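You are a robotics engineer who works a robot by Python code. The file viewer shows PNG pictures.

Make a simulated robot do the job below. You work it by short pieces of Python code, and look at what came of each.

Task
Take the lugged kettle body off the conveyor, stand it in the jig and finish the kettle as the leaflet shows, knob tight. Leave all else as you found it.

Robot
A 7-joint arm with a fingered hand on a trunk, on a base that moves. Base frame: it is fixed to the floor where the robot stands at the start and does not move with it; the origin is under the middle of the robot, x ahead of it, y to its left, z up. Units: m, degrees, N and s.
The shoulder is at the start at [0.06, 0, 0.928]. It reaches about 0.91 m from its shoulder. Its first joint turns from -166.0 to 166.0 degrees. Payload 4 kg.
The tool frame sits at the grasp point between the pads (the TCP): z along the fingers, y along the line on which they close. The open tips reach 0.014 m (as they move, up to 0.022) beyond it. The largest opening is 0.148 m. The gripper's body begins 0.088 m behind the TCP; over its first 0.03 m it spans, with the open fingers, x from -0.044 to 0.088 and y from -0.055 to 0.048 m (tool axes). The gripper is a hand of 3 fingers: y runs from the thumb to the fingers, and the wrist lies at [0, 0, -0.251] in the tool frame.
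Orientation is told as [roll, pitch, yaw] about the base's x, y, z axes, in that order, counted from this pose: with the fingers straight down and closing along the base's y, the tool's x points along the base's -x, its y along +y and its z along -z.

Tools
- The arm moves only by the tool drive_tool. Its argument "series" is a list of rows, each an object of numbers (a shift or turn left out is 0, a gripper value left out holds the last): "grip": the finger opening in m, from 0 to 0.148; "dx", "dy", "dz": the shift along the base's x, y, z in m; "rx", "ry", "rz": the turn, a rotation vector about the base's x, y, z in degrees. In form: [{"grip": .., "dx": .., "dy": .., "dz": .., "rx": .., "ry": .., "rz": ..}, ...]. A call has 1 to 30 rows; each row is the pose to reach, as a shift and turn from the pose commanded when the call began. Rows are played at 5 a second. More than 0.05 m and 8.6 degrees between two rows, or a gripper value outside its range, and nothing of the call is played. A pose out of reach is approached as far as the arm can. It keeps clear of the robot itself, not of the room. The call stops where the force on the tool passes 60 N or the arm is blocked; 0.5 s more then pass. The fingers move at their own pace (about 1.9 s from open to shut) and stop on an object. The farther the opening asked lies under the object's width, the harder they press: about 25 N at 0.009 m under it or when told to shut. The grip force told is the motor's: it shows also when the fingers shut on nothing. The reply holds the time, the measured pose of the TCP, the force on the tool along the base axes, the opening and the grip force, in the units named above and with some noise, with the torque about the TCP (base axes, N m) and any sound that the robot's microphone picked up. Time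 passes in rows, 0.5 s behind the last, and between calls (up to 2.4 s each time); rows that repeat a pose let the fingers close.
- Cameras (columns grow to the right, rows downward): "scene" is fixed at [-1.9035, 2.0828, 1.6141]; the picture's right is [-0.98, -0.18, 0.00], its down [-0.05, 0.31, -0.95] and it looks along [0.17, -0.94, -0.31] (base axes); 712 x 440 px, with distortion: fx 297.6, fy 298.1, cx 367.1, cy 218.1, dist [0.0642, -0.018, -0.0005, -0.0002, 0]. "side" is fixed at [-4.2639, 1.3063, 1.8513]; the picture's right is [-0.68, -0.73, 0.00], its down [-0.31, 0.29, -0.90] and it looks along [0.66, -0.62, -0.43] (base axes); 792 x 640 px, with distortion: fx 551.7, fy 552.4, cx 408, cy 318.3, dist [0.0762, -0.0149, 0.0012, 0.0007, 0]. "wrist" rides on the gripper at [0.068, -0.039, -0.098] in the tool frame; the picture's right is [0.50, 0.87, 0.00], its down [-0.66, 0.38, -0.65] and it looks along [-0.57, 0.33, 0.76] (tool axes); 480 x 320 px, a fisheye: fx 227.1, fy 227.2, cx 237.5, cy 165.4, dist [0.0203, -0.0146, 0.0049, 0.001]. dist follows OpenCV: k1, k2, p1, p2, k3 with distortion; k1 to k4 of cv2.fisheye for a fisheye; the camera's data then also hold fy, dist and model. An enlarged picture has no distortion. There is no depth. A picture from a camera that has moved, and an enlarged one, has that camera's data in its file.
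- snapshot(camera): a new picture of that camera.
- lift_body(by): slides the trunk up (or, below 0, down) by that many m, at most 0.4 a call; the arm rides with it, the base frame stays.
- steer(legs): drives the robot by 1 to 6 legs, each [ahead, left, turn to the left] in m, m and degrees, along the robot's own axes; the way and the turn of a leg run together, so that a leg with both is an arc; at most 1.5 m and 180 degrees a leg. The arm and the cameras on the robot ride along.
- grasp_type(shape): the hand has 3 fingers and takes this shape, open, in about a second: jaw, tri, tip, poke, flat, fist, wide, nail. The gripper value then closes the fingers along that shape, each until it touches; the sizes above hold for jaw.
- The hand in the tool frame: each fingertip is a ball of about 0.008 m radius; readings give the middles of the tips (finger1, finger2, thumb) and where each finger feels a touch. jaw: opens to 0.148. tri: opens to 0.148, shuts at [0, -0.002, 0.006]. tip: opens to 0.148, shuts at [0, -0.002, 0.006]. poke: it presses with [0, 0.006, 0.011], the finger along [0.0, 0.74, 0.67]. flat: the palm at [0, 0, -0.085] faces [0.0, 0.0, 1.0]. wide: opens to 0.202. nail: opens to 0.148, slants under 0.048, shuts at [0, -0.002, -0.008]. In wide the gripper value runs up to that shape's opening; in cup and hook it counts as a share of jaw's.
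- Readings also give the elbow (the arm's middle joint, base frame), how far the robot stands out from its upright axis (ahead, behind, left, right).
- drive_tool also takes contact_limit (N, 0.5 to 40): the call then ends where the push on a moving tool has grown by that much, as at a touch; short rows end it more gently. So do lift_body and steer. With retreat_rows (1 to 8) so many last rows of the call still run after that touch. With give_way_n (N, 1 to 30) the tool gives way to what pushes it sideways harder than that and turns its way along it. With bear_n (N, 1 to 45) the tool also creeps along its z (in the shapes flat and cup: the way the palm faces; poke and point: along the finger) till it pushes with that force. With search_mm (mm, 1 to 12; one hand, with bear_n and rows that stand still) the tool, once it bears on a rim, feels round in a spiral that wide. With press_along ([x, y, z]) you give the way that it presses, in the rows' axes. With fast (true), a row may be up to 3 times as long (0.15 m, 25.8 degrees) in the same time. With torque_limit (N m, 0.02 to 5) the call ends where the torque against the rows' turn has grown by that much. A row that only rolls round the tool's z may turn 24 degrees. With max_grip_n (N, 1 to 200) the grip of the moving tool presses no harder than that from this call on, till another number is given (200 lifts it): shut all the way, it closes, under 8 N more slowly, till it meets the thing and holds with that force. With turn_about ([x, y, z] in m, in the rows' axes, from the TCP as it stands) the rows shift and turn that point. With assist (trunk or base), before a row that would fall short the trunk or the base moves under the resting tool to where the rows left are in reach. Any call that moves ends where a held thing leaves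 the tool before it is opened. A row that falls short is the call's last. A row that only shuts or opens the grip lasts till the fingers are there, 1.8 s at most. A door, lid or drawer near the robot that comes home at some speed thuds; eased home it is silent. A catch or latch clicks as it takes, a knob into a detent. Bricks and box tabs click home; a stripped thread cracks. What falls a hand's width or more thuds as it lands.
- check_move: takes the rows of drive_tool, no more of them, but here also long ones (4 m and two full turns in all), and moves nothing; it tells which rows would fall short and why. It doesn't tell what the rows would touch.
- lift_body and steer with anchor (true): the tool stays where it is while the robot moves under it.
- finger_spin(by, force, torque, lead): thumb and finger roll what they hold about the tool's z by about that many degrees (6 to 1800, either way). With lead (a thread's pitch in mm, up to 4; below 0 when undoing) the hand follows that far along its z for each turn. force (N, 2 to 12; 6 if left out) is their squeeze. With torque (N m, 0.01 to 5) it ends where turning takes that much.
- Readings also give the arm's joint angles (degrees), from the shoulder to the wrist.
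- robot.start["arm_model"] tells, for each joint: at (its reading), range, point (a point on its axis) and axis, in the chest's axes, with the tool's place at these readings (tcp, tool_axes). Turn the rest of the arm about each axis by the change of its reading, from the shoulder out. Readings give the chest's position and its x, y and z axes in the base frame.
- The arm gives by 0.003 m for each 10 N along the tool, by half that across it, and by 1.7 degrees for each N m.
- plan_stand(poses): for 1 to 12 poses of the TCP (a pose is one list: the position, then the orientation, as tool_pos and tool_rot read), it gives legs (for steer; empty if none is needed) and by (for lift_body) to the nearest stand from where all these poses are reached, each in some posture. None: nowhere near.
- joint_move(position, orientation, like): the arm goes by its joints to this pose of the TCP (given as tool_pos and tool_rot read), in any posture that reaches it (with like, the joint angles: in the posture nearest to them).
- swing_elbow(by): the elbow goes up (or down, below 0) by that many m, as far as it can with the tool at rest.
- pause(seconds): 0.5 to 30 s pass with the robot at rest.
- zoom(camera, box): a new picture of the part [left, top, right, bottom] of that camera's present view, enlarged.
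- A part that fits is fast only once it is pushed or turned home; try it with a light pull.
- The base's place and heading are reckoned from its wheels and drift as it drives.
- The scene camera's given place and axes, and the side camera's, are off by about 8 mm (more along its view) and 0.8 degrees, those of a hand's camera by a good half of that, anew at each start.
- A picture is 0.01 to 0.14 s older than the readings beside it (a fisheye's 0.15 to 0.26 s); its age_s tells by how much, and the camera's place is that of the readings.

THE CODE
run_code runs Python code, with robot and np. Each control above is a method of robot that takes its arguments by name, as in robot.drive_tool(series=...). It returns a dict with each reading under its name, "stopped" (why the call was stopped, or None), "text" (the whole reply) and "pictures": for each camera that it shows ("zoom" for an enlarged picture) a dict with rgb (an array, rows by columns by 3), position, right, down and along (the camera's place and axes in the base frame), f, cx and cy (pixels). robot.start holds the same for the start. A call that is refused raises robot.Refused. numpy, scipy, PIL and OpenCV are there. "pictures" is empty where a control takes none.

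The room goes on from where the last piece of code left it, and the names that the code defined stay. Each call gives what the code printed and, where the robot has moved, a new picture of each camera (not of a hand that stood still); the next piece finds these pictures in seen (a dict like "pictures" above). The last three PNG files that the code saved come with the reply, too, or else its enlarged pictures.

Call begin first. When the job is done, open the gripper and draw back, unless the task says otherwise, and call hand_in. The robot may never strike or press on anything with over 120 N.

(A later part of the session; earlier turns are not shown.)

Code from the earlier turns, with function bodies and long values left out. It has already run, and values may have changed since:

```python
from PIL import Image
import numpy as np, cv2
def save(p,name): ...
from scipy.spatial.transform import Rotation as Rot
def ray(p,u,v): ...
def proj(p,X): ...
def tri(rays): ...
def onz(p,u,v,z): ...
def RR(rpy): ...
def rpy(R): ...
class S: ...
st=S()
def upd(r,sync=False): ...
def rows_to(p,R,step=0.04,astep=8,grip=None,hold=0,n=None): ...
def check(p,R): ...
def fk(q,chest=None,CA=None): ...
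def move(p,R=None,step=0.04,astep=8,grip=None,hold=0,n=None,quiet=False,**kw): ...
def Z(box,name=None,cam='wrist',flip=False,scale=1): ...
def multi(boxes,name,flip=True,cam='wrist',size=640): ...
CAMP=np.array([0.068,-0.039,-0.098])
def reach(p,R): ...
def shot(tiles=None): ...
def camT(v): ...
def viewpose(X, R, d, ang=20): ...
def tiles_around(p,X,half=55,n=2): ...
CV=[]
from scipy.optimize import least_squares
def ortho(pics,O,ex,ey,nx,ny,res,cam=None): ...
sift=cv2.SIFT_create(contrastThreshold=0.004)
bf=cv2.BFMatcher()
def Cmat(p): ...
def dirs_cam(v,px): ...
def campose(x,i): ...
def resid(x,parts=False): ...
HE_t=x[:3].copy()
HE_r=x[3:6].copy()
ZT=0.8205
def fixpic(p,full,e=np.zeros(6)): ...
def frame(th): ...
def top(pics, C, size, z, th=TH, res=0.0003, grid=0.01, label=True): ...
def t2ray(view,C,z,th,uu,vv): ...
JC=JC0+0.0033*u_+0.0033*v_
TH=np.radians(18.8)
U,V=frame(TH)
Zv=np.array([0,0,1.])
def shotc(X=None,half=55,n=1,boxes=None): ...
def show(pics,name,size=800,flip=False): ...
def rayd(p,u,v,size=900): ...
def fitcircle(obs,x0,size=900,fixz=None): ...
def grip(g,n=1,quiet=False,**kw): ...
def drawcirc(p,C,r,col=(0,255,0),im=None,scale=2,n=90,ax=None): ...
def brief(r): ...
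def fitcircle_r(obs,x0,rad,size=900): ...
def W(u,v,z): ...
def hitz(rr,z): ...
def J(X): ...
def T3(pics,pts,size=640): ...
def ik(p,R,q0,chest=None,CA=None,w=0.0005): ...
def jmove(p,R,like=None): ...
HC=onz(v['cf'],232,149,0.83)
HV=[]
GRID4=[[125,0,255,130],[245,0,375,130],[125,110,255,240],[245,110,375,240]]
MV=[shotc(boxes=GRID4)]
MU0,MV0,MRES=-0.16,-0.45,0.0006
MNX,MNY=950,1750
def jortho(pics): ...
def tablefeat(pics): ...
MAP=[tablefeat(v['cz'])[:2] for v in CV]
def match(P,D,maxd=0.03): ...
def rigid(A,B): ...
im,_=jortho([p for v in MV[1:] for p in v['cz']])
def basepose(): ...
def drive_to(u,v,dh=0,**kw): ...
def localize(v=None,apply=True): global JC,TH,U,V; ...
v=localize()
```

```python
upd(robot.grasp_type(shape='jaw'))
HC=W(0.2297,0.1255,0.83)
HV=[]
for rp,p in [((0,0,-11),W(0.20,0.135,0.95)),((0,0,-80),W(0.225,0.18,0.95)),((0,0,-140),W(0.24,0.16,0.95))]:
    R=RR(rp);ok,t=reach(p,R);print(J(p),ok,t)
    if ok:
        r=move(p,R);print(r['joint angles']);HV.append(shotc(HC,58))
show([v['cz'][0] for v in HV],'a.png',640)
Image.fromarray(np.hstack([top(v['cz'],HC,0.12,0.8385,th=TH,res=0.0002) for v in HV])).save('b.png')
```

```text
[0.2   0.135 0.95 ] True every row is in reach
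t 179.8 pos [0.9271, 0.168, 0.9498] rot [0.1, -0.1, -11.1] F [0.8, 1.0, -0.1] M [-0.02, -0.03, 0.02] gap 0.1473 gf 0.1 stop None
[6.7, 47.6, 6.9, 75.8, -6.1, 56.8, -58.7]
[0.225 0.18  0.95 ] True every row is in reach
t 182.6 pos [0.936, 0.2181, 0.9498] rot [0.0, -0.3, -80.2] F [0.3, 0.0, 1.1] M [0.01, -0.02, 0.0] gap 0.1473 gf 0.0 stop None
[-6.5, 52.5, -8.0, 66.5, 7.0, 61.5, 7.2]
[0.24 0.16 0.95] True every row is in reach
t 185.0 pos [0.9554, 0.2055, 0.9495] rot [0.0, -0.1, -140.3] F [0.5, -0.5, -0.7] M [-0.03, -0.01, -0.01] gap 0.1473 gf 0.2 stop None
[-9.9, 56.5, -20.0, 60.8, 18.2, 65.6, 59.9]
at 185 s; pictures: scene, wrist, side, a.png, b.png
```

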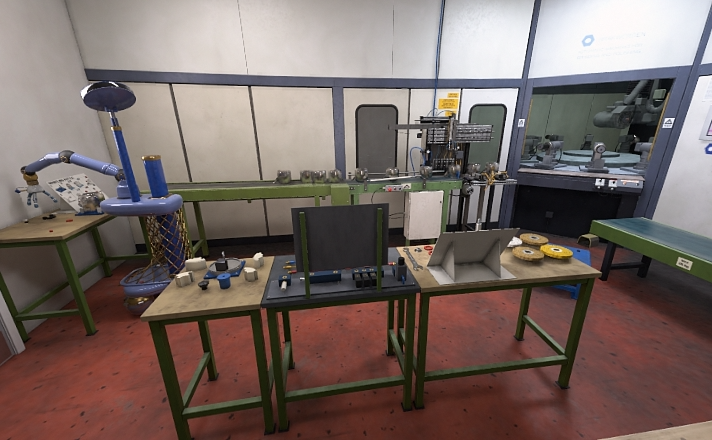

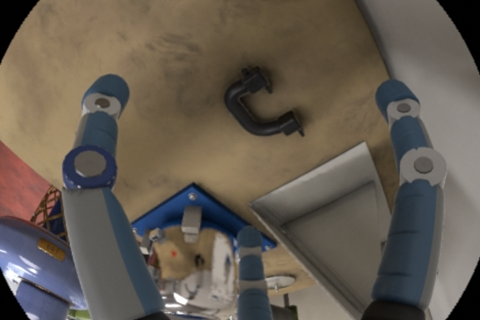

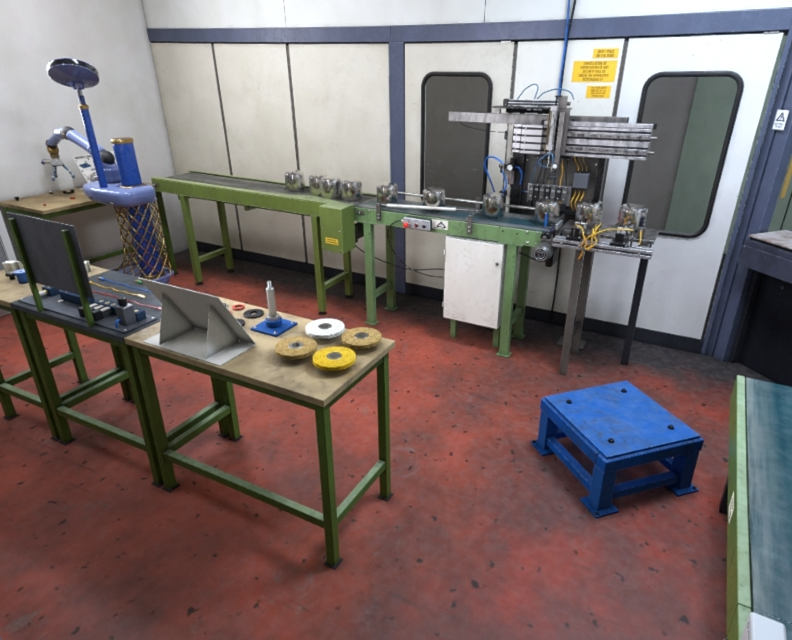

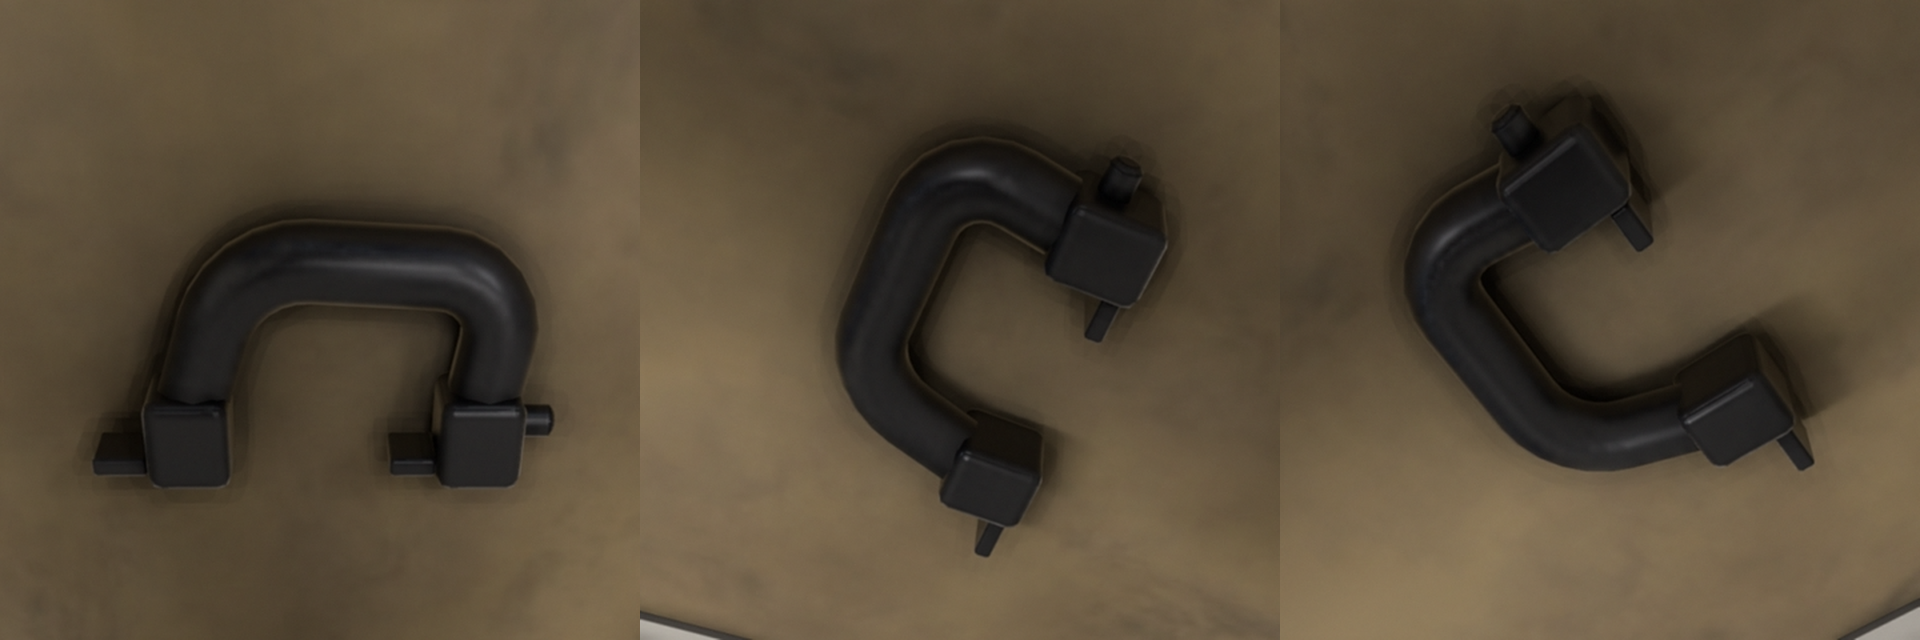

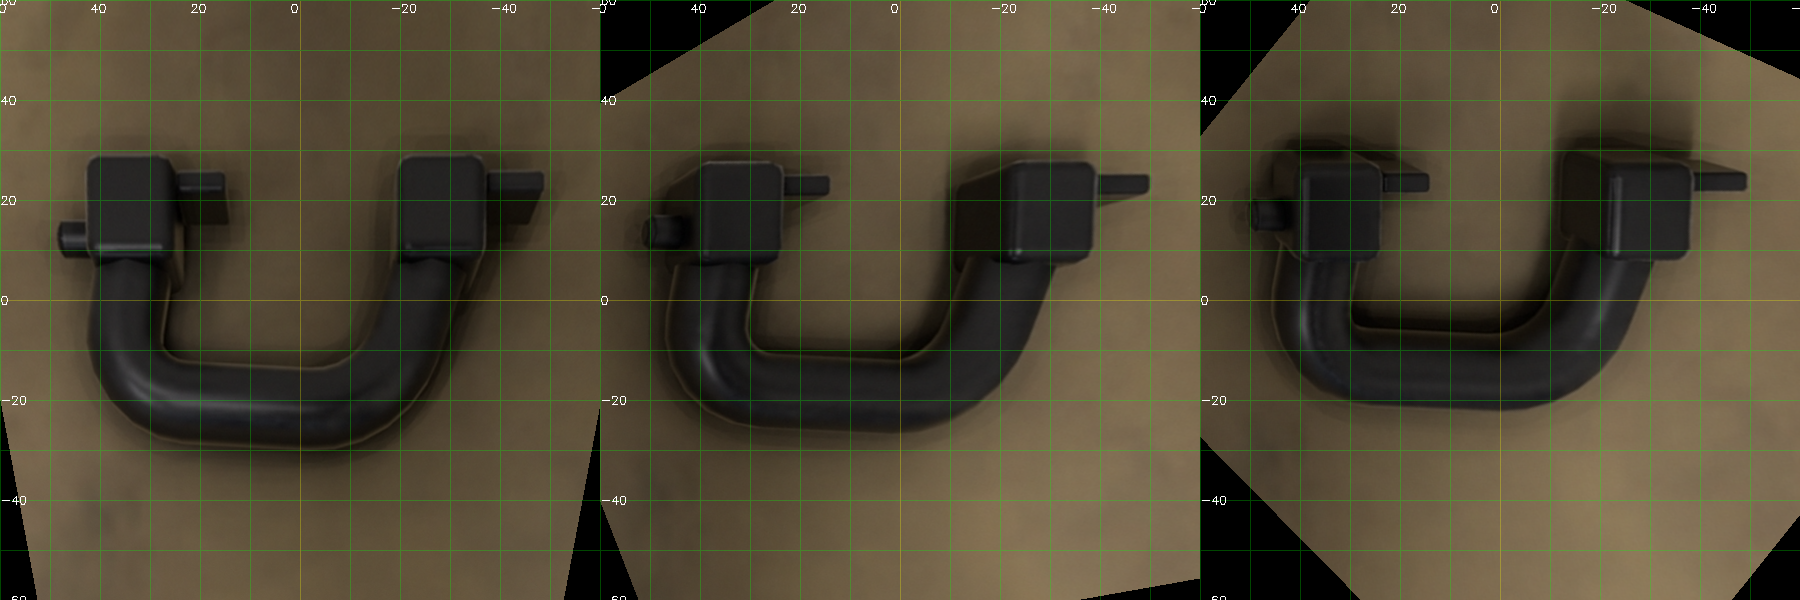

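```python
def refine(v,pics=None,apply=True):
    pics=pics or v['cz']
    P,D,_=tablefeat(pics);A_,B_=match(P,D,0.006)
    if len(A_)<12: print('few matches',len(A_));return None
    o=v['cf']['position'];X=np.array([W(a,b,ZT) for a,b in A_]);Dd=X-o;Y=np.array([W(a,b,ZT) for a,b in B_])
    def f(e):
        D2=Dd@Rot.from_rotvec(e[3:]).as_matrix().T;oo=o+e[:3]
        Q=oo+D2*((ZT-oo[2])/D2[:,2])[:,None];r_=((Q-Y)[:,:2]/0.0005).ravel()
        return np.r_[np.sign(r_)*np.sqrt(2*np.log1p(r_**2/2))*min(1,np.sqrt(40/len(A_))),e[:3]/0.001,e[3:]/np.radians(0.08)]
    e=least_squares(f,np.zeros(6),x_scale=0.001).x
    print('refine',len(A_),np.round(e[:3]@np.array([U,V,Zv]).T*1000,2),np.round(np.degrees(e[3:]),2))
    if apply:
        Rw=Rot.from_rotvec(e[3:]).as_matrix()
        for p in [v['cf']]+v['cz']:
            p['position']=p['position']+e[:3]
            for k in('right','down','along'): p[k]=Rw@p[k]
    return e
for v in HV: refine(v)
def bright(im,g=0.55): return (255*(im/255.)**g).astype(np.uint8)
A=[v['cz'][0] for v in HV]
for n,pts in dict(ut=[(390,467),(1093-640,340),(1646-1280,246)],lt=[(94,467),(981-640,555),(1807-1280,466)],peg=[(552,420),(1127-640,166),(1505-1280,116)]).items():
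    X,e=T3(A,pts);print(n,J(X)-[0.2297,0.1255,0],e)
# bar axis from silhouettes: planes through camera and mid-line
def midplane(p,e1,e2):
    def nrm(e):
        o,a=rayd(p,*e[0],640);o,b=rayd(p,*e[1],640);n=np.cross(a,b);return o,n/np.linalg.norm(n)
    o,n1=nrm(e1);o,n2=nrm(e2);n=n1+n2;return o,n/np.linalg.norm(n),np.arccos(n1@n2)/2
PL=[midplane(A[0],[(320,219),(440,226)],[(300,304),(440,311)]),midplane(A[1],[(884-640,206),(843-640,305)],[(955-640,235),(912-640,330)]),midplane(A[2],[(1420-1280,318),(1510-1280,425)],[(1481-1280,283),(1555-1280,380)])]
for vv in (0.0,0.025):
    f=lambda x:[(W(0.2297+x[0],0.1255+vv,x[1])-o)@n for o,n,a in PL]
    s=least_squares(f,[-0.02,0.83]);X=W(0.2297+s.x[0],0.1255+vv,s.x[1]);print(vv,s.x,s.fun,[round(np.linalg.norm(np.cross(X-o,V))*np.sin(a),4) for o,n,a in PL])
Image.fromarray(np.hstack([bright(top(v['cz'],HC,0.12,0.8415,th=TH,res=0.0002)) for v in HV])).save('b.png')
```

```text
few matches 1
refine 27 [ 0.31  1.6  -1.05] [ 0.07 -0.02 -0.04]
refine 14 [-0.32  1.28 -0.46] [ 0.04  0.03 -0.  ]
ut [0.0237 0.0157 0.8378] [0.0007, 0.0005, 0.0004]
lt [ 0.0237 -0.048   0.8377] [0.0007, 0.0003, 0.0004]
peg [0.0158 0.0498 0.8319] [0.0002, 0.0004, 0.0003]
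0.0 [-0.0172  0.8273] [-0.0003 -0.0005  0.0002] [np.float64(0.0081), np.float64(0.0071), np.float64(0.0077)]
0.025 [-0.0161  0.8277] [-0.0004 -0.0006  0.0002] [np.float64(0.0081), np.float64(0.0071), np.float64(0.0077)]
at 185 s; pictures: b.png
```

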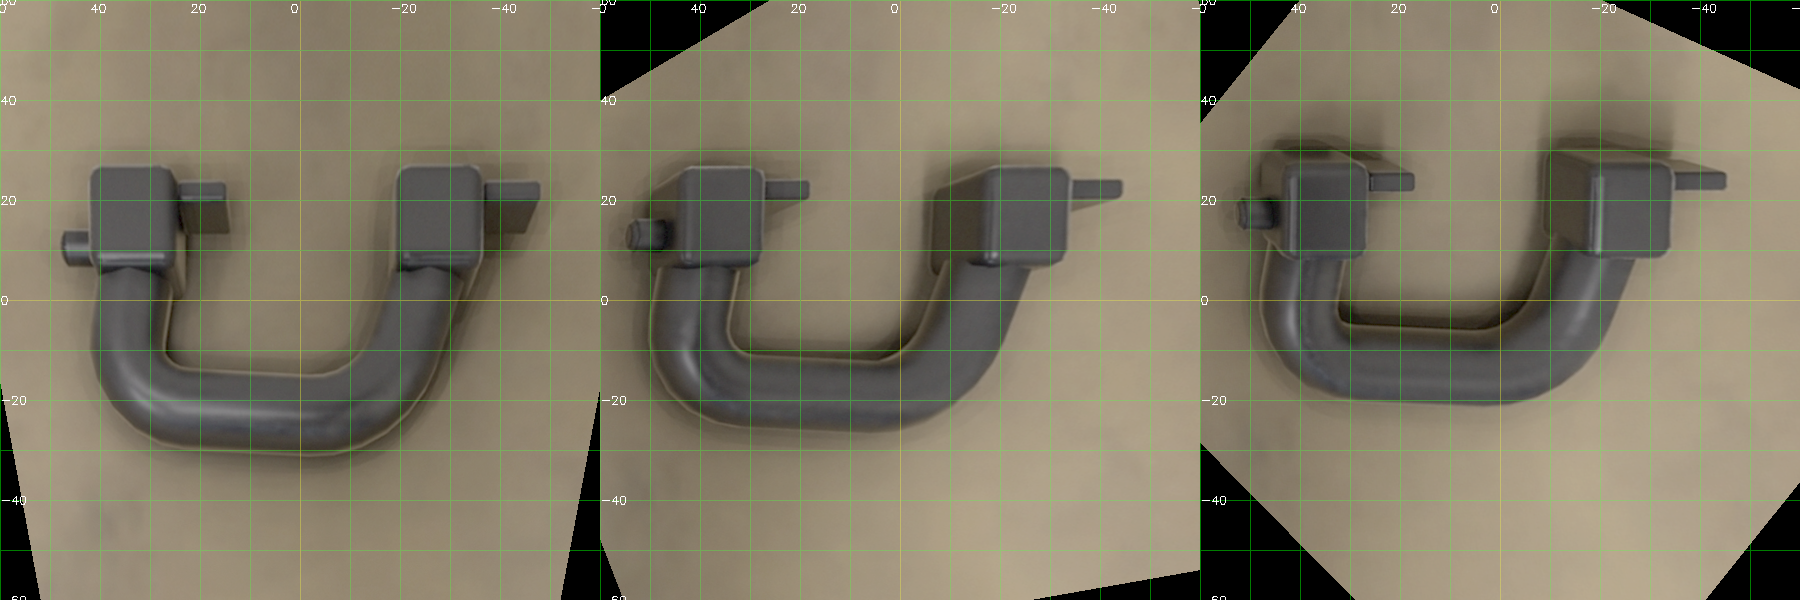

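```python
CN=np.mean([camT(v)[1] for v in CV],0);uu,_,vt=np.linalg.svd(CN);CN=uu@vt
CT=CN@Rot.from_rotvec(HE_r).as_matrix();PT=CAMP+CN@HE_t;print(PT,CT)
def toolpic(p,full):
    # camera data of a wrist picture in the tool frame
    Rw=CT@Cmat(full).T;q=dict(p);q['position']=PT.copy()
    for k in('right','down','along'): q[k]=Rw@np.array(p[k])
    return q
def hitplane(rr,P0,n): o,d=rr;return o+d*((np.array(P0)-o)@n)/(d@n)
r=move(W(0.2,0.17,0.97),RR([0,0,-80]))
r=grip(0.026,n=3)
v=shot([[100,100,260,260],[240,100,400,260],[200,120,310,230]]);print(v['tips'])
tp=[toolpic(p,v['full']) for p in v['z']]
ims=[]
for p in tp:
    im=cv2.resize(p['rgb'],None,fx=4/3,fy=4/3,interpolation=cv2.INTER_CUBIC)
    for t in v['tips']:
        d=t-PT;d/=np.linalg.norm(d);im=drawcirc(p,t,0.008,im=im,scale=4/3,ax=d,n=40)
    ims.append(im)
show(ims,'a.png',640)
```

```text
[ 0.0645 -0.0467 -0.0923] [[ 0.4991 -0.6529 -0.5697]
 [ 0.8665  0.3791  0.3247]
 [ 0.004  -0.6557  0.755 ]]
t 187.5 pos [0.9141, 0.2017, 0.9699] rot [-0.1, 0.0, -80.2] F [-0.8, 0.0, -0.3] M [0.01, -0.01, 0.0] gap 0.1473 gf 0.0 stop None
t 190.5 pos [0.9142, 0.2017, 0.9703] rot [-0.1, 0.0, -80.2] F [0.03, -0.08, 0.02] M [-0.02, 0.0, -0.01] gap 0.0247 gf 0.1 stop None
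[[0.0169, 0.01, 0.0056], [-0.0175, 0.0095, 0.0057], [-0.0001, -0.0201, 0.0064]] []
[[ 0.0179  0.0101  0.0059]
 [-0.0175  0.0095  0.0057]
 [ 0.     -0.0209  0.006 ]]
at 191 s; pictures: scene, wrist, side, a.png
```

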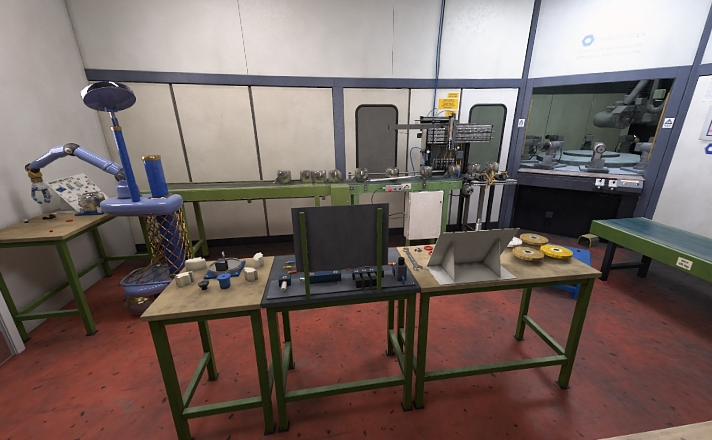

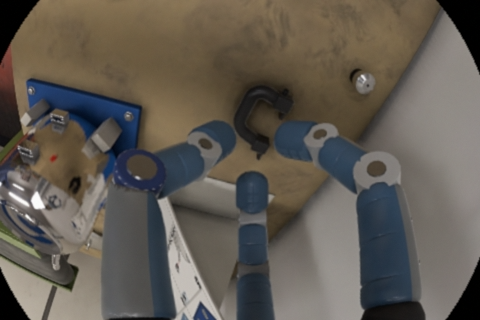

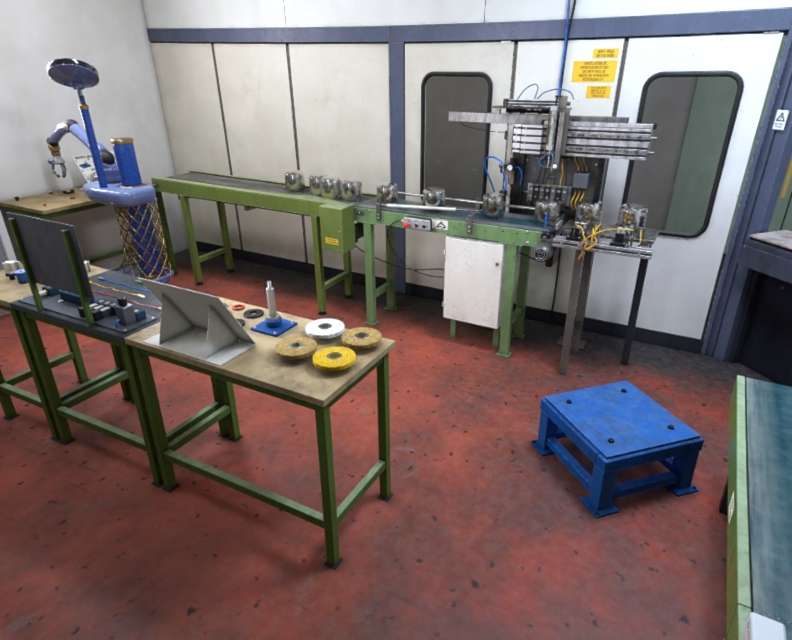

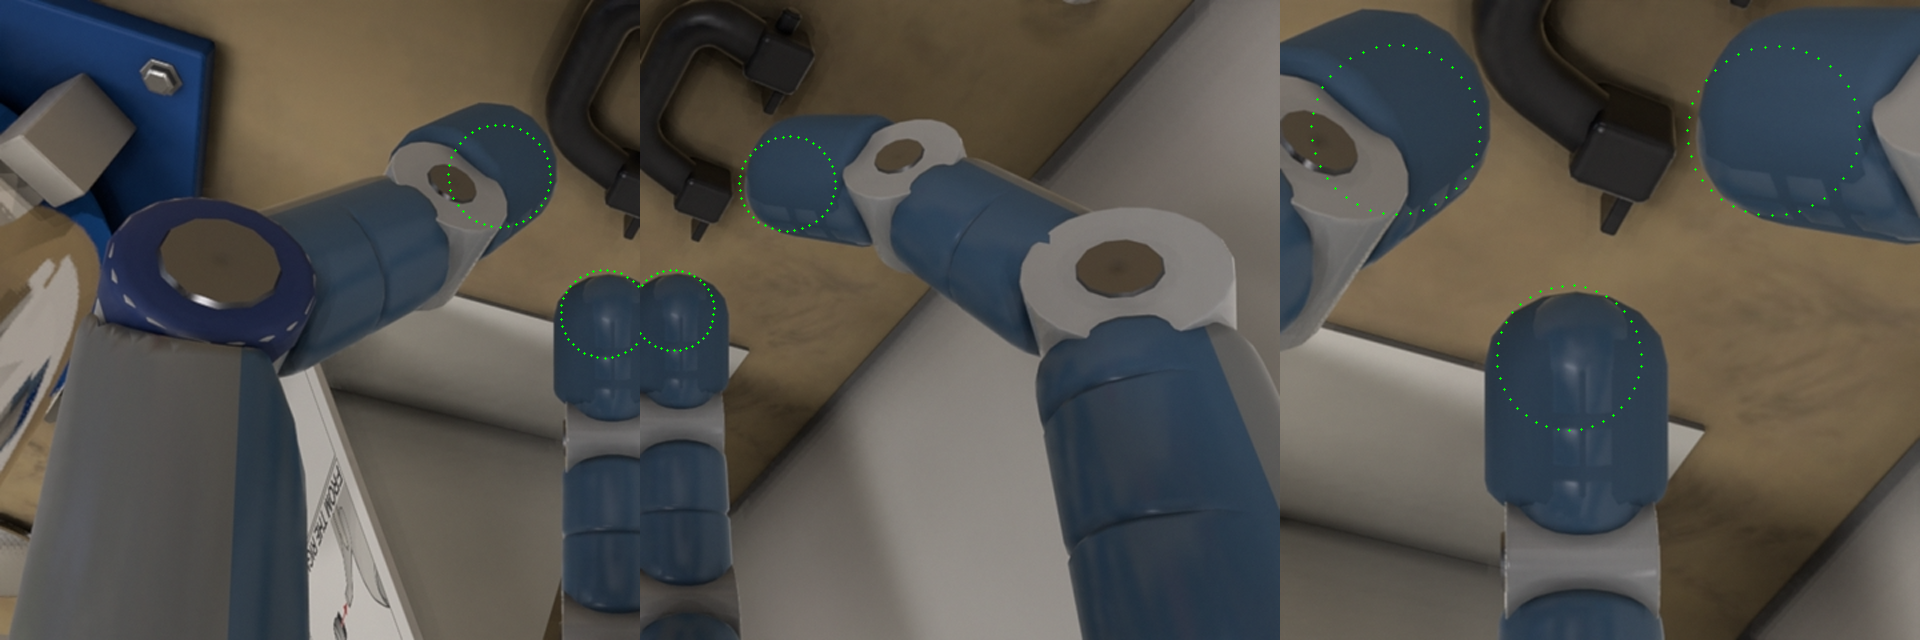

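```python
for uv,off in [((220,260),0.0105),((450,183),0.0095),((100,290),0.009),((313,282),0.009)]:
    print(hitplane(rayd(tp[0],*uv,640),[off,0,0],np.array([1.,0,0])))
def Rtool(zdir,az_vec,az_deg):
    # tool z along zdir; the tool direction at azimuth az_deg (from tool x toward y) points along az_vec
    z=np.array(zdir,float);z/=np.linalg.norm(z);a=np.array(az_vec,float);a-=z*(a@z);a/=np.linalg.norm(a);b=np.cross(z,a)
    t=np.radians(az_deg);x=a*np.cos(t)-b*np.sin(t);return np.array([x,np.cross(z,x),z]).T
for az in (30,150):
    Rg=Rtool(-Zv,U,az);Rf=Rtool(U,-V,az)
    print(az,rpy(Rg),rpy(Rf),'cam',J(W(-0.006,0.126,0.9215)+Rf@CAMP))
    for bu,bv,cz in [(-0.65,0.16,1.0),(-0.72,0.16,0.95),(-0.72,0.16,1.1)]:
        ch=W(bu,bv,cz);CA=np.array([U,V,Zv]).T
        q,e1,e2,pts=ik(W(-0.006,0.126,0.9215),Rf,[0,40,0,110,0,-60,0],ch,CA);print(bu,cz,np.round(q),round(e1,4),round(e2,1))
```

```text
[ 0.0105 -0.0509 -0.0415]
[ 0.0095 -0.0312 -0.0147]
[ 0.009  -0.058  -0.0478]
[ 0.009  -0.0426 -0.0385]
30 [   0.       0.    -131.183] [-90.     30.    108.817] cam [-0.104   0.0866  0.9893]
-0.65 1.0 [ 63.  74.  66. 130. -16. -68.  91.] 0.0 0.0
-0.72 0.95 [ 59.  75.  75. 117.  -7. -57.  85.] 0.0 0.0
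-0.72 1.1 [ 46.  80.  49. 109. -24. -68. 106.] 0.0 0.0
150 [  0.      0.    -11.183] [ 90.     30.    -71.183] cam [-0.104   0.2044  0.9217]
-0.65 1.0 [ 12.  40.   6. 130.  -7. -80.  27.] 0.0 0.0
-0.72 0.95 [ 11.  37.   7. 117.  -6. -64.  28.] 0.0 0.0
-0.72 1.1 [ 11.  61.   7. 109.  -8. -79.  25.] 0.0 0.0
at 191 s; pictures: none, as the robot has not moved
```

```python
t5=np.radians(5)
zg=-Zv*np.cos(t5)+U*np.sin(t5)
Rg=Rtool(zg,U-0.044*V,30)
tipc=W(0.2078,0.1365,0.8297);pg=tipc-0.006*zg
r=grip(0.042,n=2)
print(reach(pg,Rg))
r=move(pg+[0,0,0.035],Rg);print(r['joint angles'])
v=shotc(boxes=[[190,70,330,210],[125,0,255,130],[245,0,375,130]])
def drawpts(p,X,im=None,scale=2,col=(0,255,0),rad=2):
    if im is None: im=cv2.resize(p['rgb'],None,fx=scale,fy=scale,interpolation=cv2.INTER_CUBIC)
    for q in (proj(p,X)+0.5)*scale-0.5: cv2.circle(im,(int(round(q[0])),int(round(q[1]))),rad,col,-1)
    return im
p=v['cz'][0]
im=drawpts(p,[W(0.2297+0.0237,0.1255+0.0157,0.8378),W(0.2297+0.0237,0.1255-0.048,0.8377),W(0.2297+0.0158,0.1255+0.0498,0.8319)]+[W(0.2297-0.0172+0.044*s,0.1255+s,0.8275) for s in np.arange(-0.004,0.028,0.004)])
for t in v['tips']:
    X=pg+Rg@t;d=X-p['position'];im=drawcirc(p,X,0.008,col=(255,0,0),im=im,ax=d/np.linalg.norm(d),n=40)
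Image.fromarray(bright(im,0.7)).save('a.png')
```

```text
t 192.0 pos [0.9142, 0.2017, 0.9703] rot [-0.1, 0.0, -80.2] F [-0.41, -0.03, 0.22] M [0.01, 0.01, 0.01] gap 0.0405 gf 0.0 stop None
[[0.0248, 0.0139, 0.005], [-0.0253, 0.0132, 0.0064], [0.0003, -0.0292, 0.0053]] []
(True, 'every row is in reach')
t 193.9 pos [0.9313, 0.1716, 0.87] rot [2.5, 4.2, -134.1] F [0.6, -0.3, 0.6] M [0.0, -0.02, 0.0] gap 0.0405 gf 0.2 stop None
[-8.7, 54.6, -17.2, 80.8, 20.4, 42.8, 47.4]
at 194 s; pictures: scene, wrist, side, a.png
```

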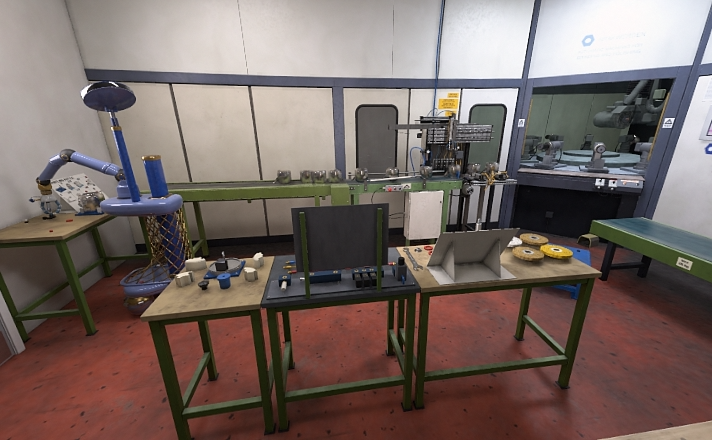

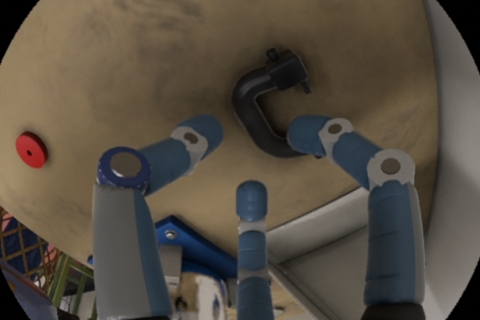

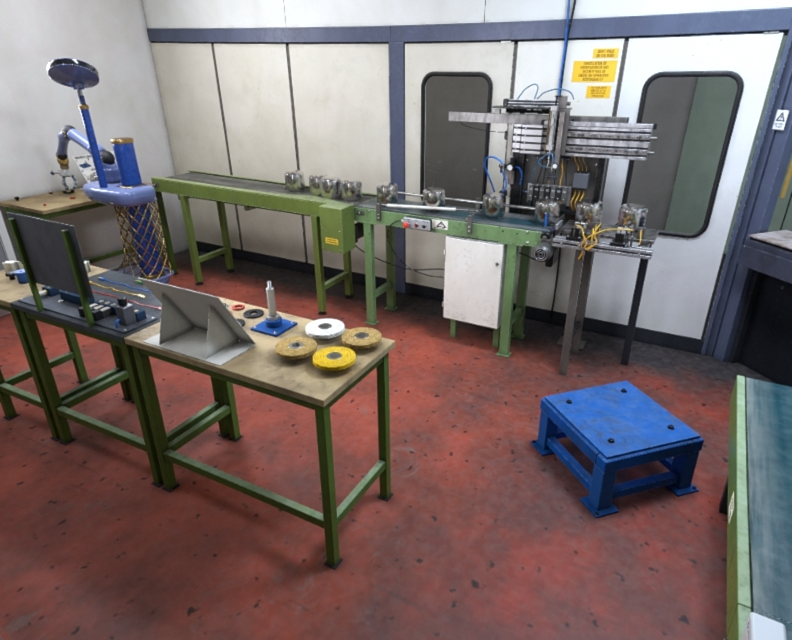

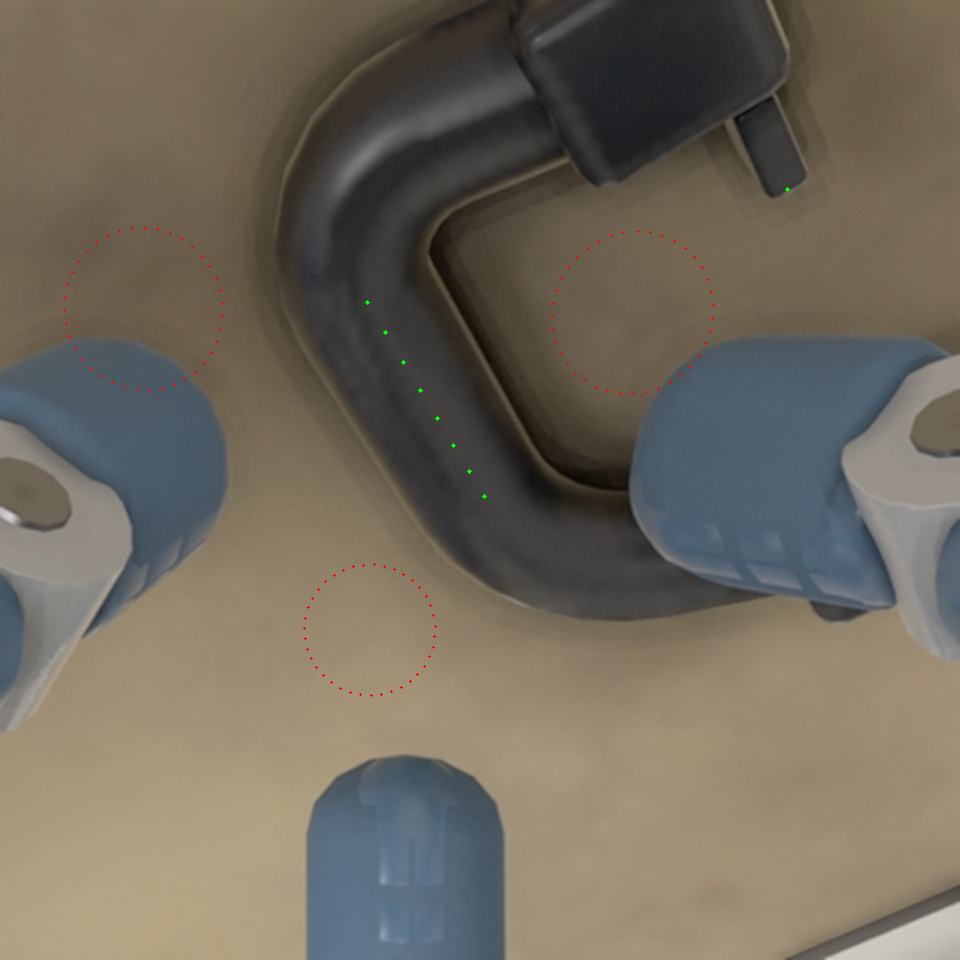

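```python
def upd(r,sync=False):
    st.last=r
    if sync:
        st.p=np.array(r['tool_pos'],float); st.R=RR(r['tool_rot'])
    return r
def move(p,R=None,step=0.04,astep=8,grip=None,hold=0,n=None,quiet=False,**kw):
    if R is None: R=st.R
    p=np.array(p,float)
    while True:
        rows=rows_to(p,R,step,astep,grip,hold,n)
        part=rows[:30]; l=part[-1]
        r=robot.drive_tool(series=part,**kw);st.last=r
        dp=np.array([l['dx'],l['dy'],l['dz']]);rv=np.array([l['rx'],l['ry'],l['rz']]);a=1.
        if r['stopped']:
            if "on the row's line" in r['stopped'] and np.linalg.norm(dp)>1e-4:
                a=float((np.array(r['tool_pos'])-st.p)@dp/(dp@dp))
            else:
                upd(r,True);break
        st.p=st.p+a*dp; st.R=Rot.from_rotvec(rv*a,degrees=True).as_matrix()@st.R
        if 'bear_n' in kw or 'give_way_n' in kw: upd(r,True)
        if len(rows)<=30 or r['stopped']: break
    if not quiet or r['stopped']: brief(r)
    return r
def brief(r):
    print('t',r.get('time'),'J',J(r['tool_pos']),'rot',r['tool_rot'],'F(uvz)',np.round(np.array(r.get('mean force',r['force']))@np.array([U,V,Zv]).T,1),'M',np.round(np.array(r['moment'])@np.array([U,V,Zv]).T,2),'gap',r['finger_gap'],'gf',r['grasp_force'],*[(k,r[k]) for k in r if k in('touch',)])
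    ex=[l for l in r['text'].split('\n') if l.split(':')[0] not in ('time','tool_pos','tool_rot','force','mean force','moment','finger_gap','grasp_force','shape','fingertips','touch','joint angles','elbow',"joints allow a turn about the tool's z of",'trunk travel left (down, up)','robot x, y, heading','stands out','chest position','chest axes')]
    if ex: print('  >>',ex)
r=move(pg+[0,0,0.008],step=0.01)
r=move(pg-[0,0,0.004],step=0.001,contact_limit=2.5)
print(J(pg),J(st.p))
v=shotc(boxes=[[190,80,340,230]]);brief(st.last)
show([bright(v['cz'][0]['rgb'],0.7)],'a.png',900)
```

```text
t 195.3 J [0.2055 0.1365 0.8441] rot [2.5, 4.1, -133.8] F(uvz) [-0.3 -0.9 -0.3] M [ 0.    0.03 -0.01] gap 0.0405 gf 0.0
t 197.7 J [0.2053 0.1342 0.836 ] rot [2.5, 4.1, -133.8] F(uvz) [0.6 0.1 0. ] M [ 0.01 -0.    0.01] gap 0.0415 gf 0.1 ('touch', [None, None, [-0.0048, -0.0302, 0.0149]])
  >> ["stopped in row 10: the force on the tool changed by as much as was asked; the commanded pose now lies on the row's line, as far along as the tool got"]
[0.2073 0.1365 0.8357] [0.2073 0.1365 0.836 ]
t 198.2 J [0.2053 0.1342 0.836 ] rot [2.5, 4.1, -133.8] F(uvz) [ 0.3 -0.3  0.7] M [-0.01 -0.01 -0.02] gap 0.0415 gf 0.0 ('touch', [None, None, [-0.0052, -0.0299, 0.0149]])
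at 198 s; pictures: scene, wrist, side, a.png
```

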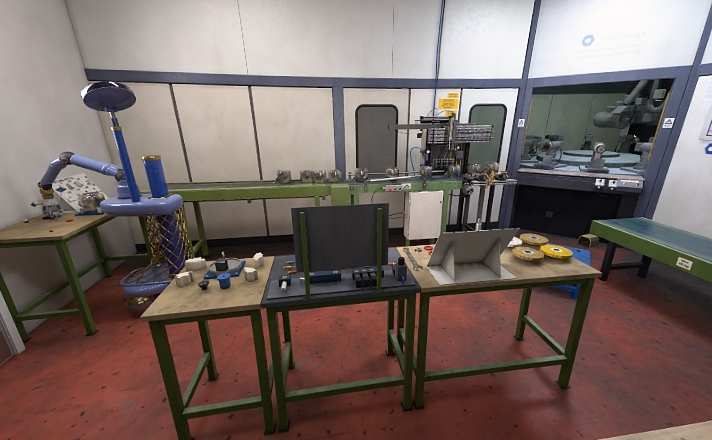

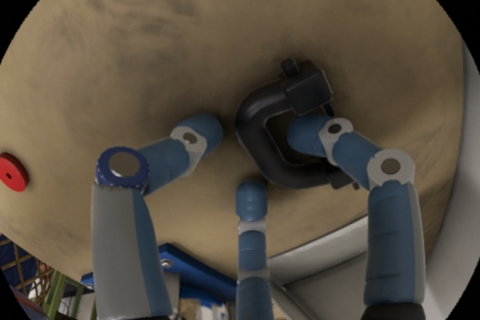

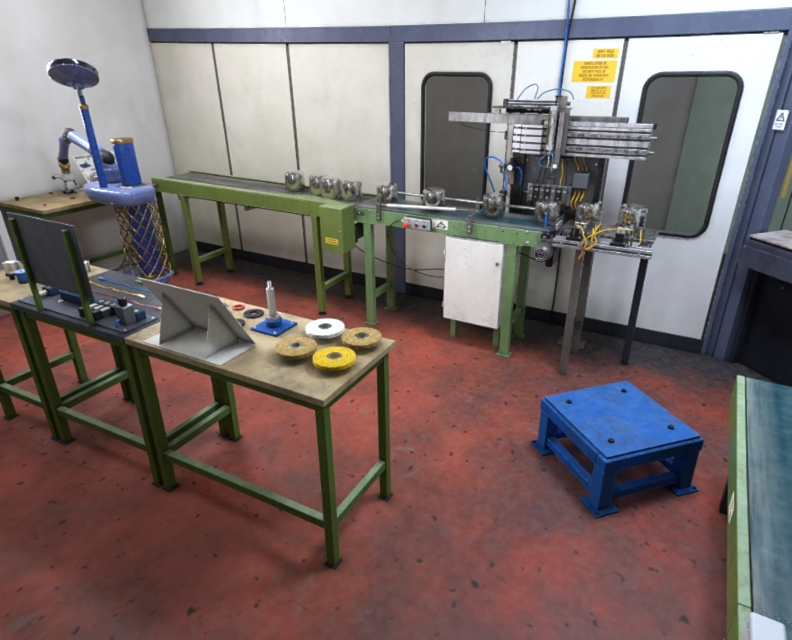

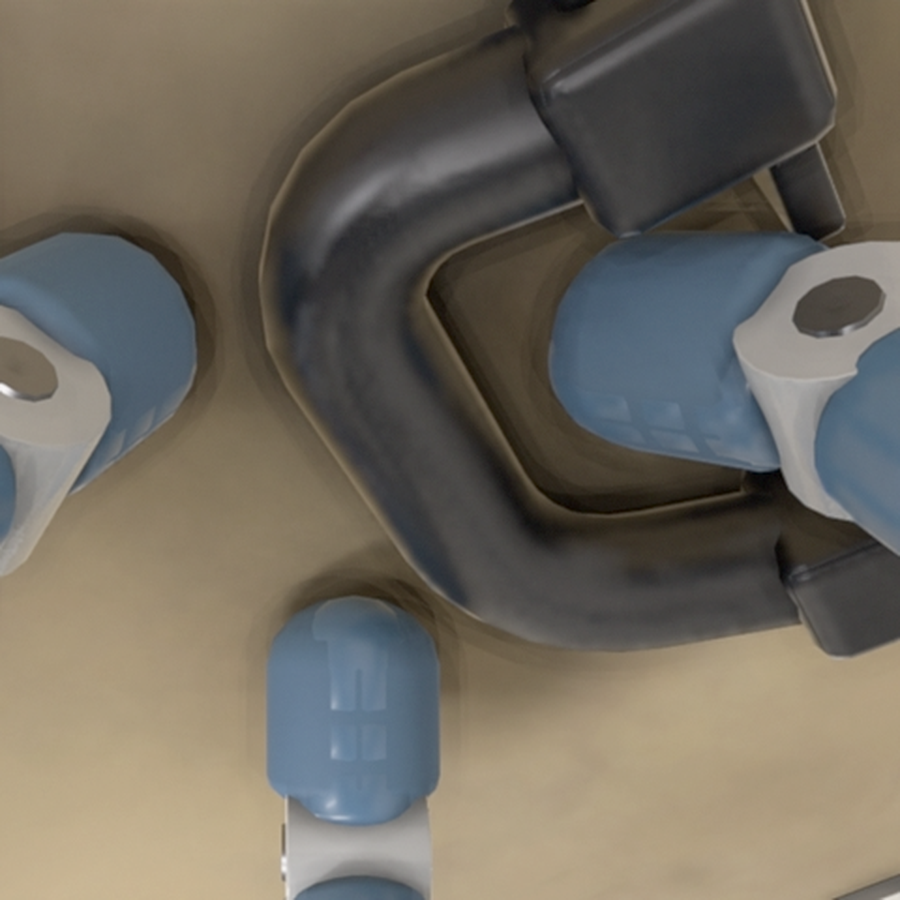

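```python
r=move(st.p+[0,0,0.0003]+0.0008*U,quiet=True)
r=grip(0.0,n=4,max_grip_n=7)
r=grip(0.0,n=4,max_grip_n=30)
v0=shotc(boxes=[[190,70,350,230]])
r=move(st.p+[0,0,0.04],step=0.008)
v=shotc(boxes=[[190,70,350,230]]);brief(st.last)
show([bright(x['cz'][0]['rgb'],0.7) for x in (v0,v)],'a.png',900)
```

```text
t 200.8 J [0.207  0.137  0.8378] rot [2.5, 4.1, -133.8] F(uvz) [-0.  -0.   0.5] M [ 0.    0.   -0.01] gap 0.0157 gf 6.7 ('touch', [[0.0143, 0.0059, 0.0085], [-0.0027, 0.0054, 0.0068], [0.006, -0.0096, 0.0065]])
[[0.0189, 0.0089, 0.0062], [-0.0076, 0.0016, 0.0052], [-0.0003, -0.0139, 0.0043]] [('touch', [[0.0143, 0.0059, 0.0085], [-0.0027, 0.0054, 0.0068], [0.006, -0.0096, 0.0065]])]
t 201.8 J [0.207  0.137  0.8377] rot [2.5, 4.1, -133.8] F(uvz) [-0.2 -0.1  0.1] M [-0.03  0.01  0.  ] gap 0.0142 gf 25.0 ('touch', [[0.0127, 0.005, 0.0068], None, None])
[[0.0172, 0.0078, 0.0054], [-0.0061, -0.0007, 0.0042], [-0.0003, -0.0083, 0.0034]] [('touch', [[0.0127, 0.005, 0.0068], None, None])]
t 203.9 J [0.2074 0.1366 0.8765] rot [2.5, 4.1, -133.8] F(uvz) [-0.6  0.2  0.1] M [-0.02  0.04  0.  ] gap 0.0141 gf 25.7 ('touch', [[0.0125, 0.0066, 0.0072], None, None])
t 204.4 J [0.2076 0.1367 0.8764] rot [2.5, 4.1, -133.8] F(uvz) [ 0.2  0.2 -0.5] M [0.   0.01 0.  ] gap 0.0141 gf 25.1 ('touch', [[0.0128, 0.0059, 0.0071], None, None])
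at 204 s; pictures: scene, wrist, side, a.png
```

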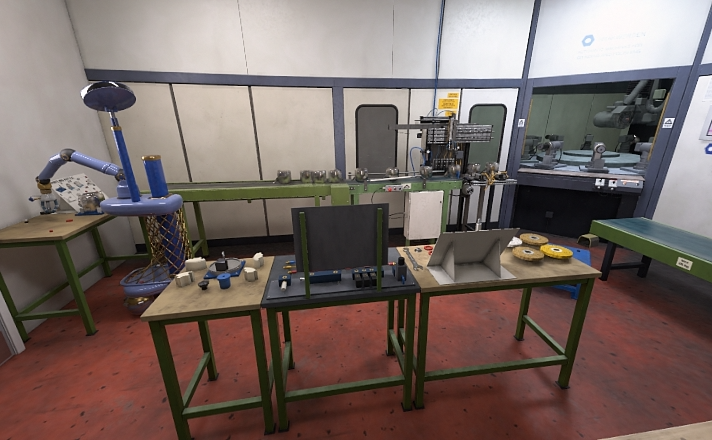

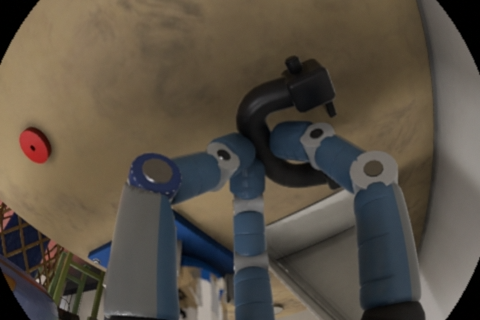

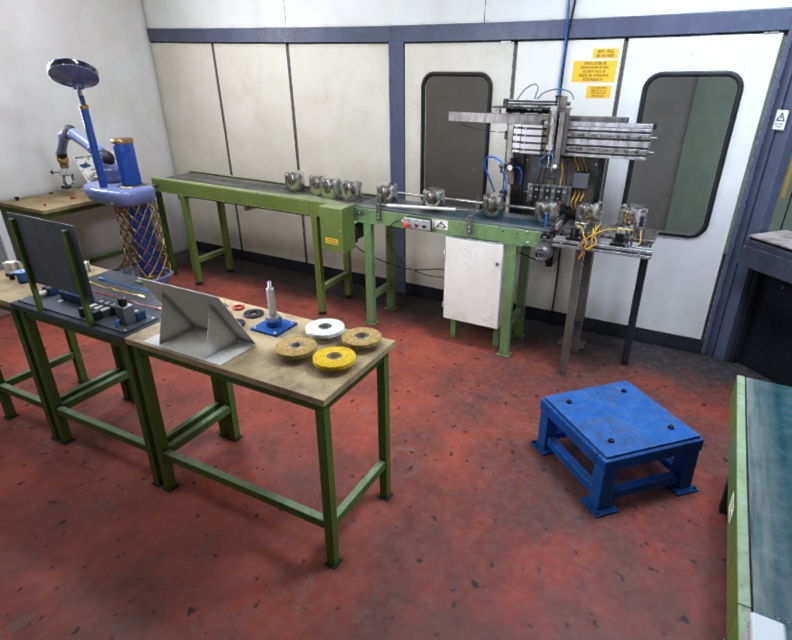

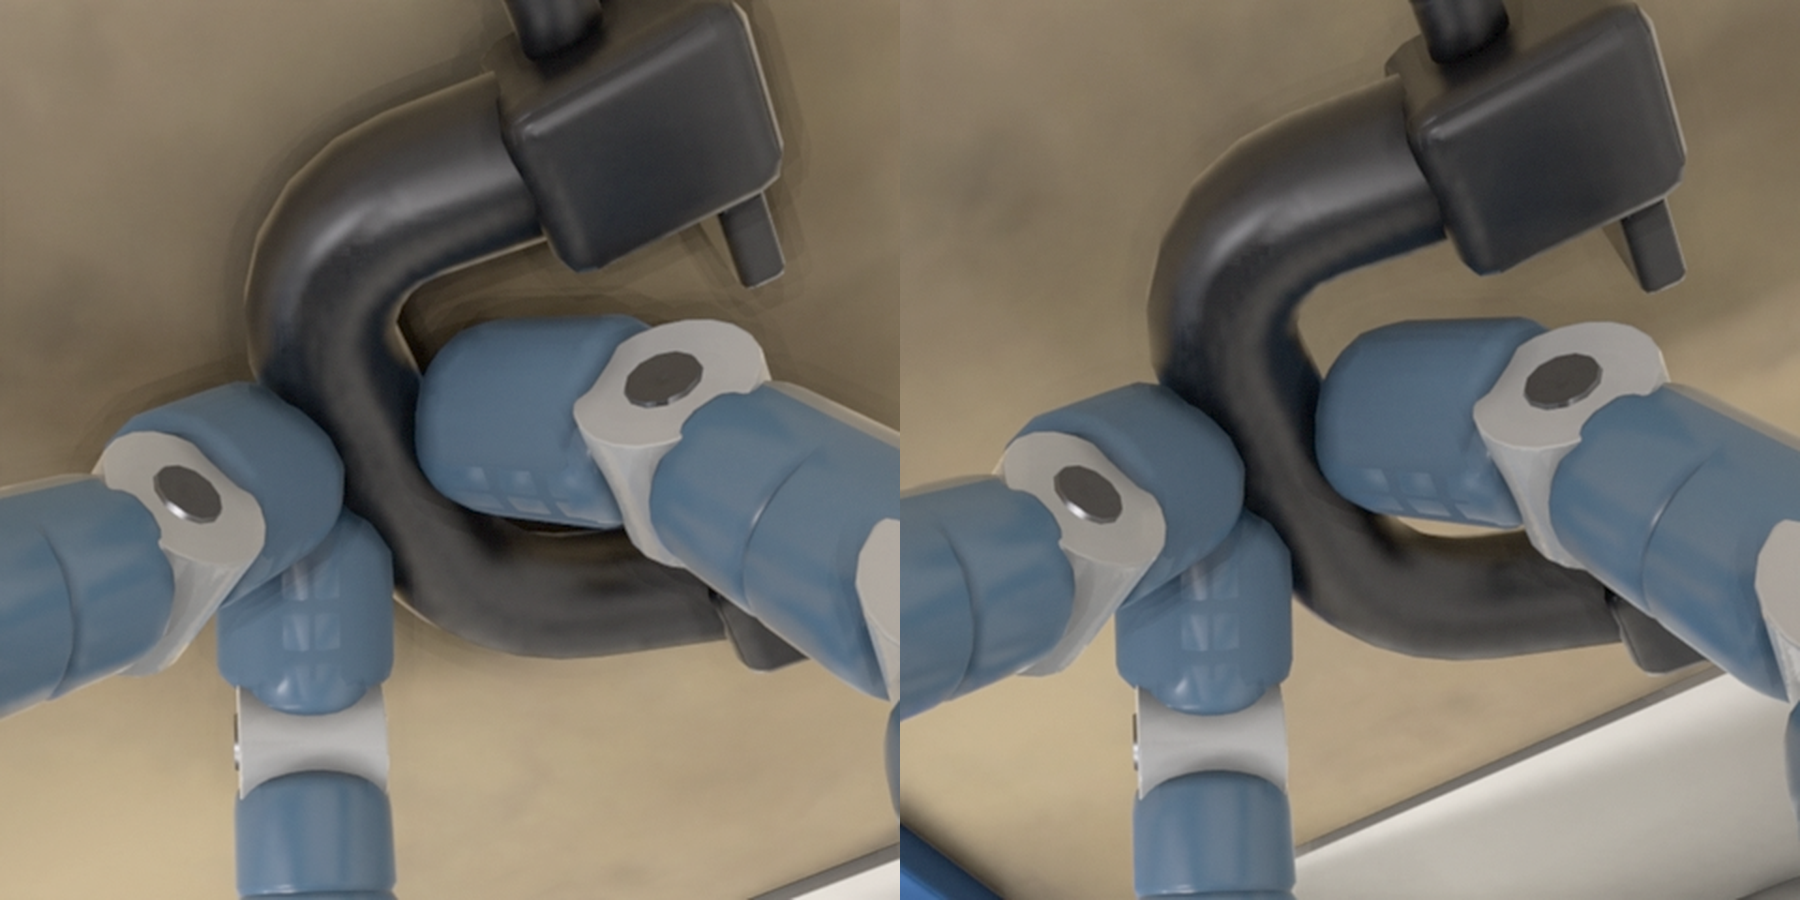

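```python
r=move(st.p-[0,0,0.034],step=0.01)
r=move(st.p-[0,0,0.0062],step=0.001,contact_limit=2.5)
r=grip(0.034,n=2,max_grip_n=200)
for g in (0.022,0.018,0.014):
    r=grip(g,n=3)
v=shotc(boxes=[[190,70,350,230]])
show([bright(v['cz'][0]['rgb'],0.7)],'a.png',900)
```

```text
t 205.8 J [0.207  0.1342 0.8438] rot [2.5, 4.1, -133.8] F(uvz) [-0.  -0.9  0.2] M [ 0.03 -0.    0.  ] gap 0.0141 gf 25.2 ('touch', [[0.013, 0.0058, 0.0073], None, None])
t 207.4 J [0.2088 0.1376 0.8373] rot [2.5, 4.1, -133.8] F(uvz) [ 0.2  0.2 -0.9] M [-0.03  0.03 -0.03] gap 0.0141 gf 25.6 ('touch', [[0.0131, 0.006, 0.0068], None, None])
t 209.0 J [0.209  0.1376 0.8371] rot [2.5, 4.1, -133.8] F(uvz) [-0.3  0.   0.2] M [ 0.01 -0.01 -0.02] gap 0.0339 gf 0.1
[[0.0216, 0.0129, 0.0067], [-0.0217, 0.013, 0.0056], [-0.0002, -0.0255, 0.0062]] []
t 210.5 J [0.2089 0.1376 0.8373] rot [2.5, 4.1, -133.8] F(uvz) [-0.3 -0.1  0.5] M [ 0.03  0.01 -0.04] gap 0.0204 gf 0.1 ('touch', [[0.011, 0.0059, 0.0079], [-0.0105, 0.0134, 0.0098], None])
[[0.0164, 0.0104, 0.0072], [-0.0179, 0.0102, 0.0062], [0.0002, -0.0185, 0.0058]] [('touch', [[0.011, 0.0059, 0.0079], [-0.0105, 0.0134, 0.0098], None])]
t 211.8 J [0.2089 0.1376 0.8374] rot [2.5, 4.1, -133.8] F(uvz) [-0.   0.3  0.7] M [ 0.03 -0.    0.04] gap 0.0189 gf 3.7 ('touch', [[0.0114, 0.0059, 0.0078], [-0.0074, 0.008, 0.0074], [0.0049, -0.0132, 0.0076]])
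[[0.0154, 0.0091, 0.0063], [-0.0118, 0.0046, 0.004], [-0.0001, -0.0159, 0.0049]] [('touch', [[0.0114, 0.0059, 0.0078], [-0.0074, 0.008, 0.0074], [0.0049, -0.0132, 0.0076]])]
t 212.9 J [0.2089 0.1376 0.8374] rot [2.5, 4.1, -133.8] F(uvz) [0.1 0.6 0.6] M [ 0.03  0.01 -0.04] gap 0.0181 gf 12.7 ('touch', [[0.01, 0.0075, 0.0067], [-0.0043, -0.0003, 0.0075], [0.0026, -0.0073, 0.0056]])
[[0.0141, 0.0097, 0.0061], [-0.0088, -0.001, 0.0023], [0.0001, -0.0104, 0.0019]] [('touch', [[0.01, 0.0075, 0.0067], [-0.0043, -0.0003, 0.0075], [0.0026, -0.0073, 0.0056]])]
at 213 s; pictures: scene, wrist, side, a.png
```

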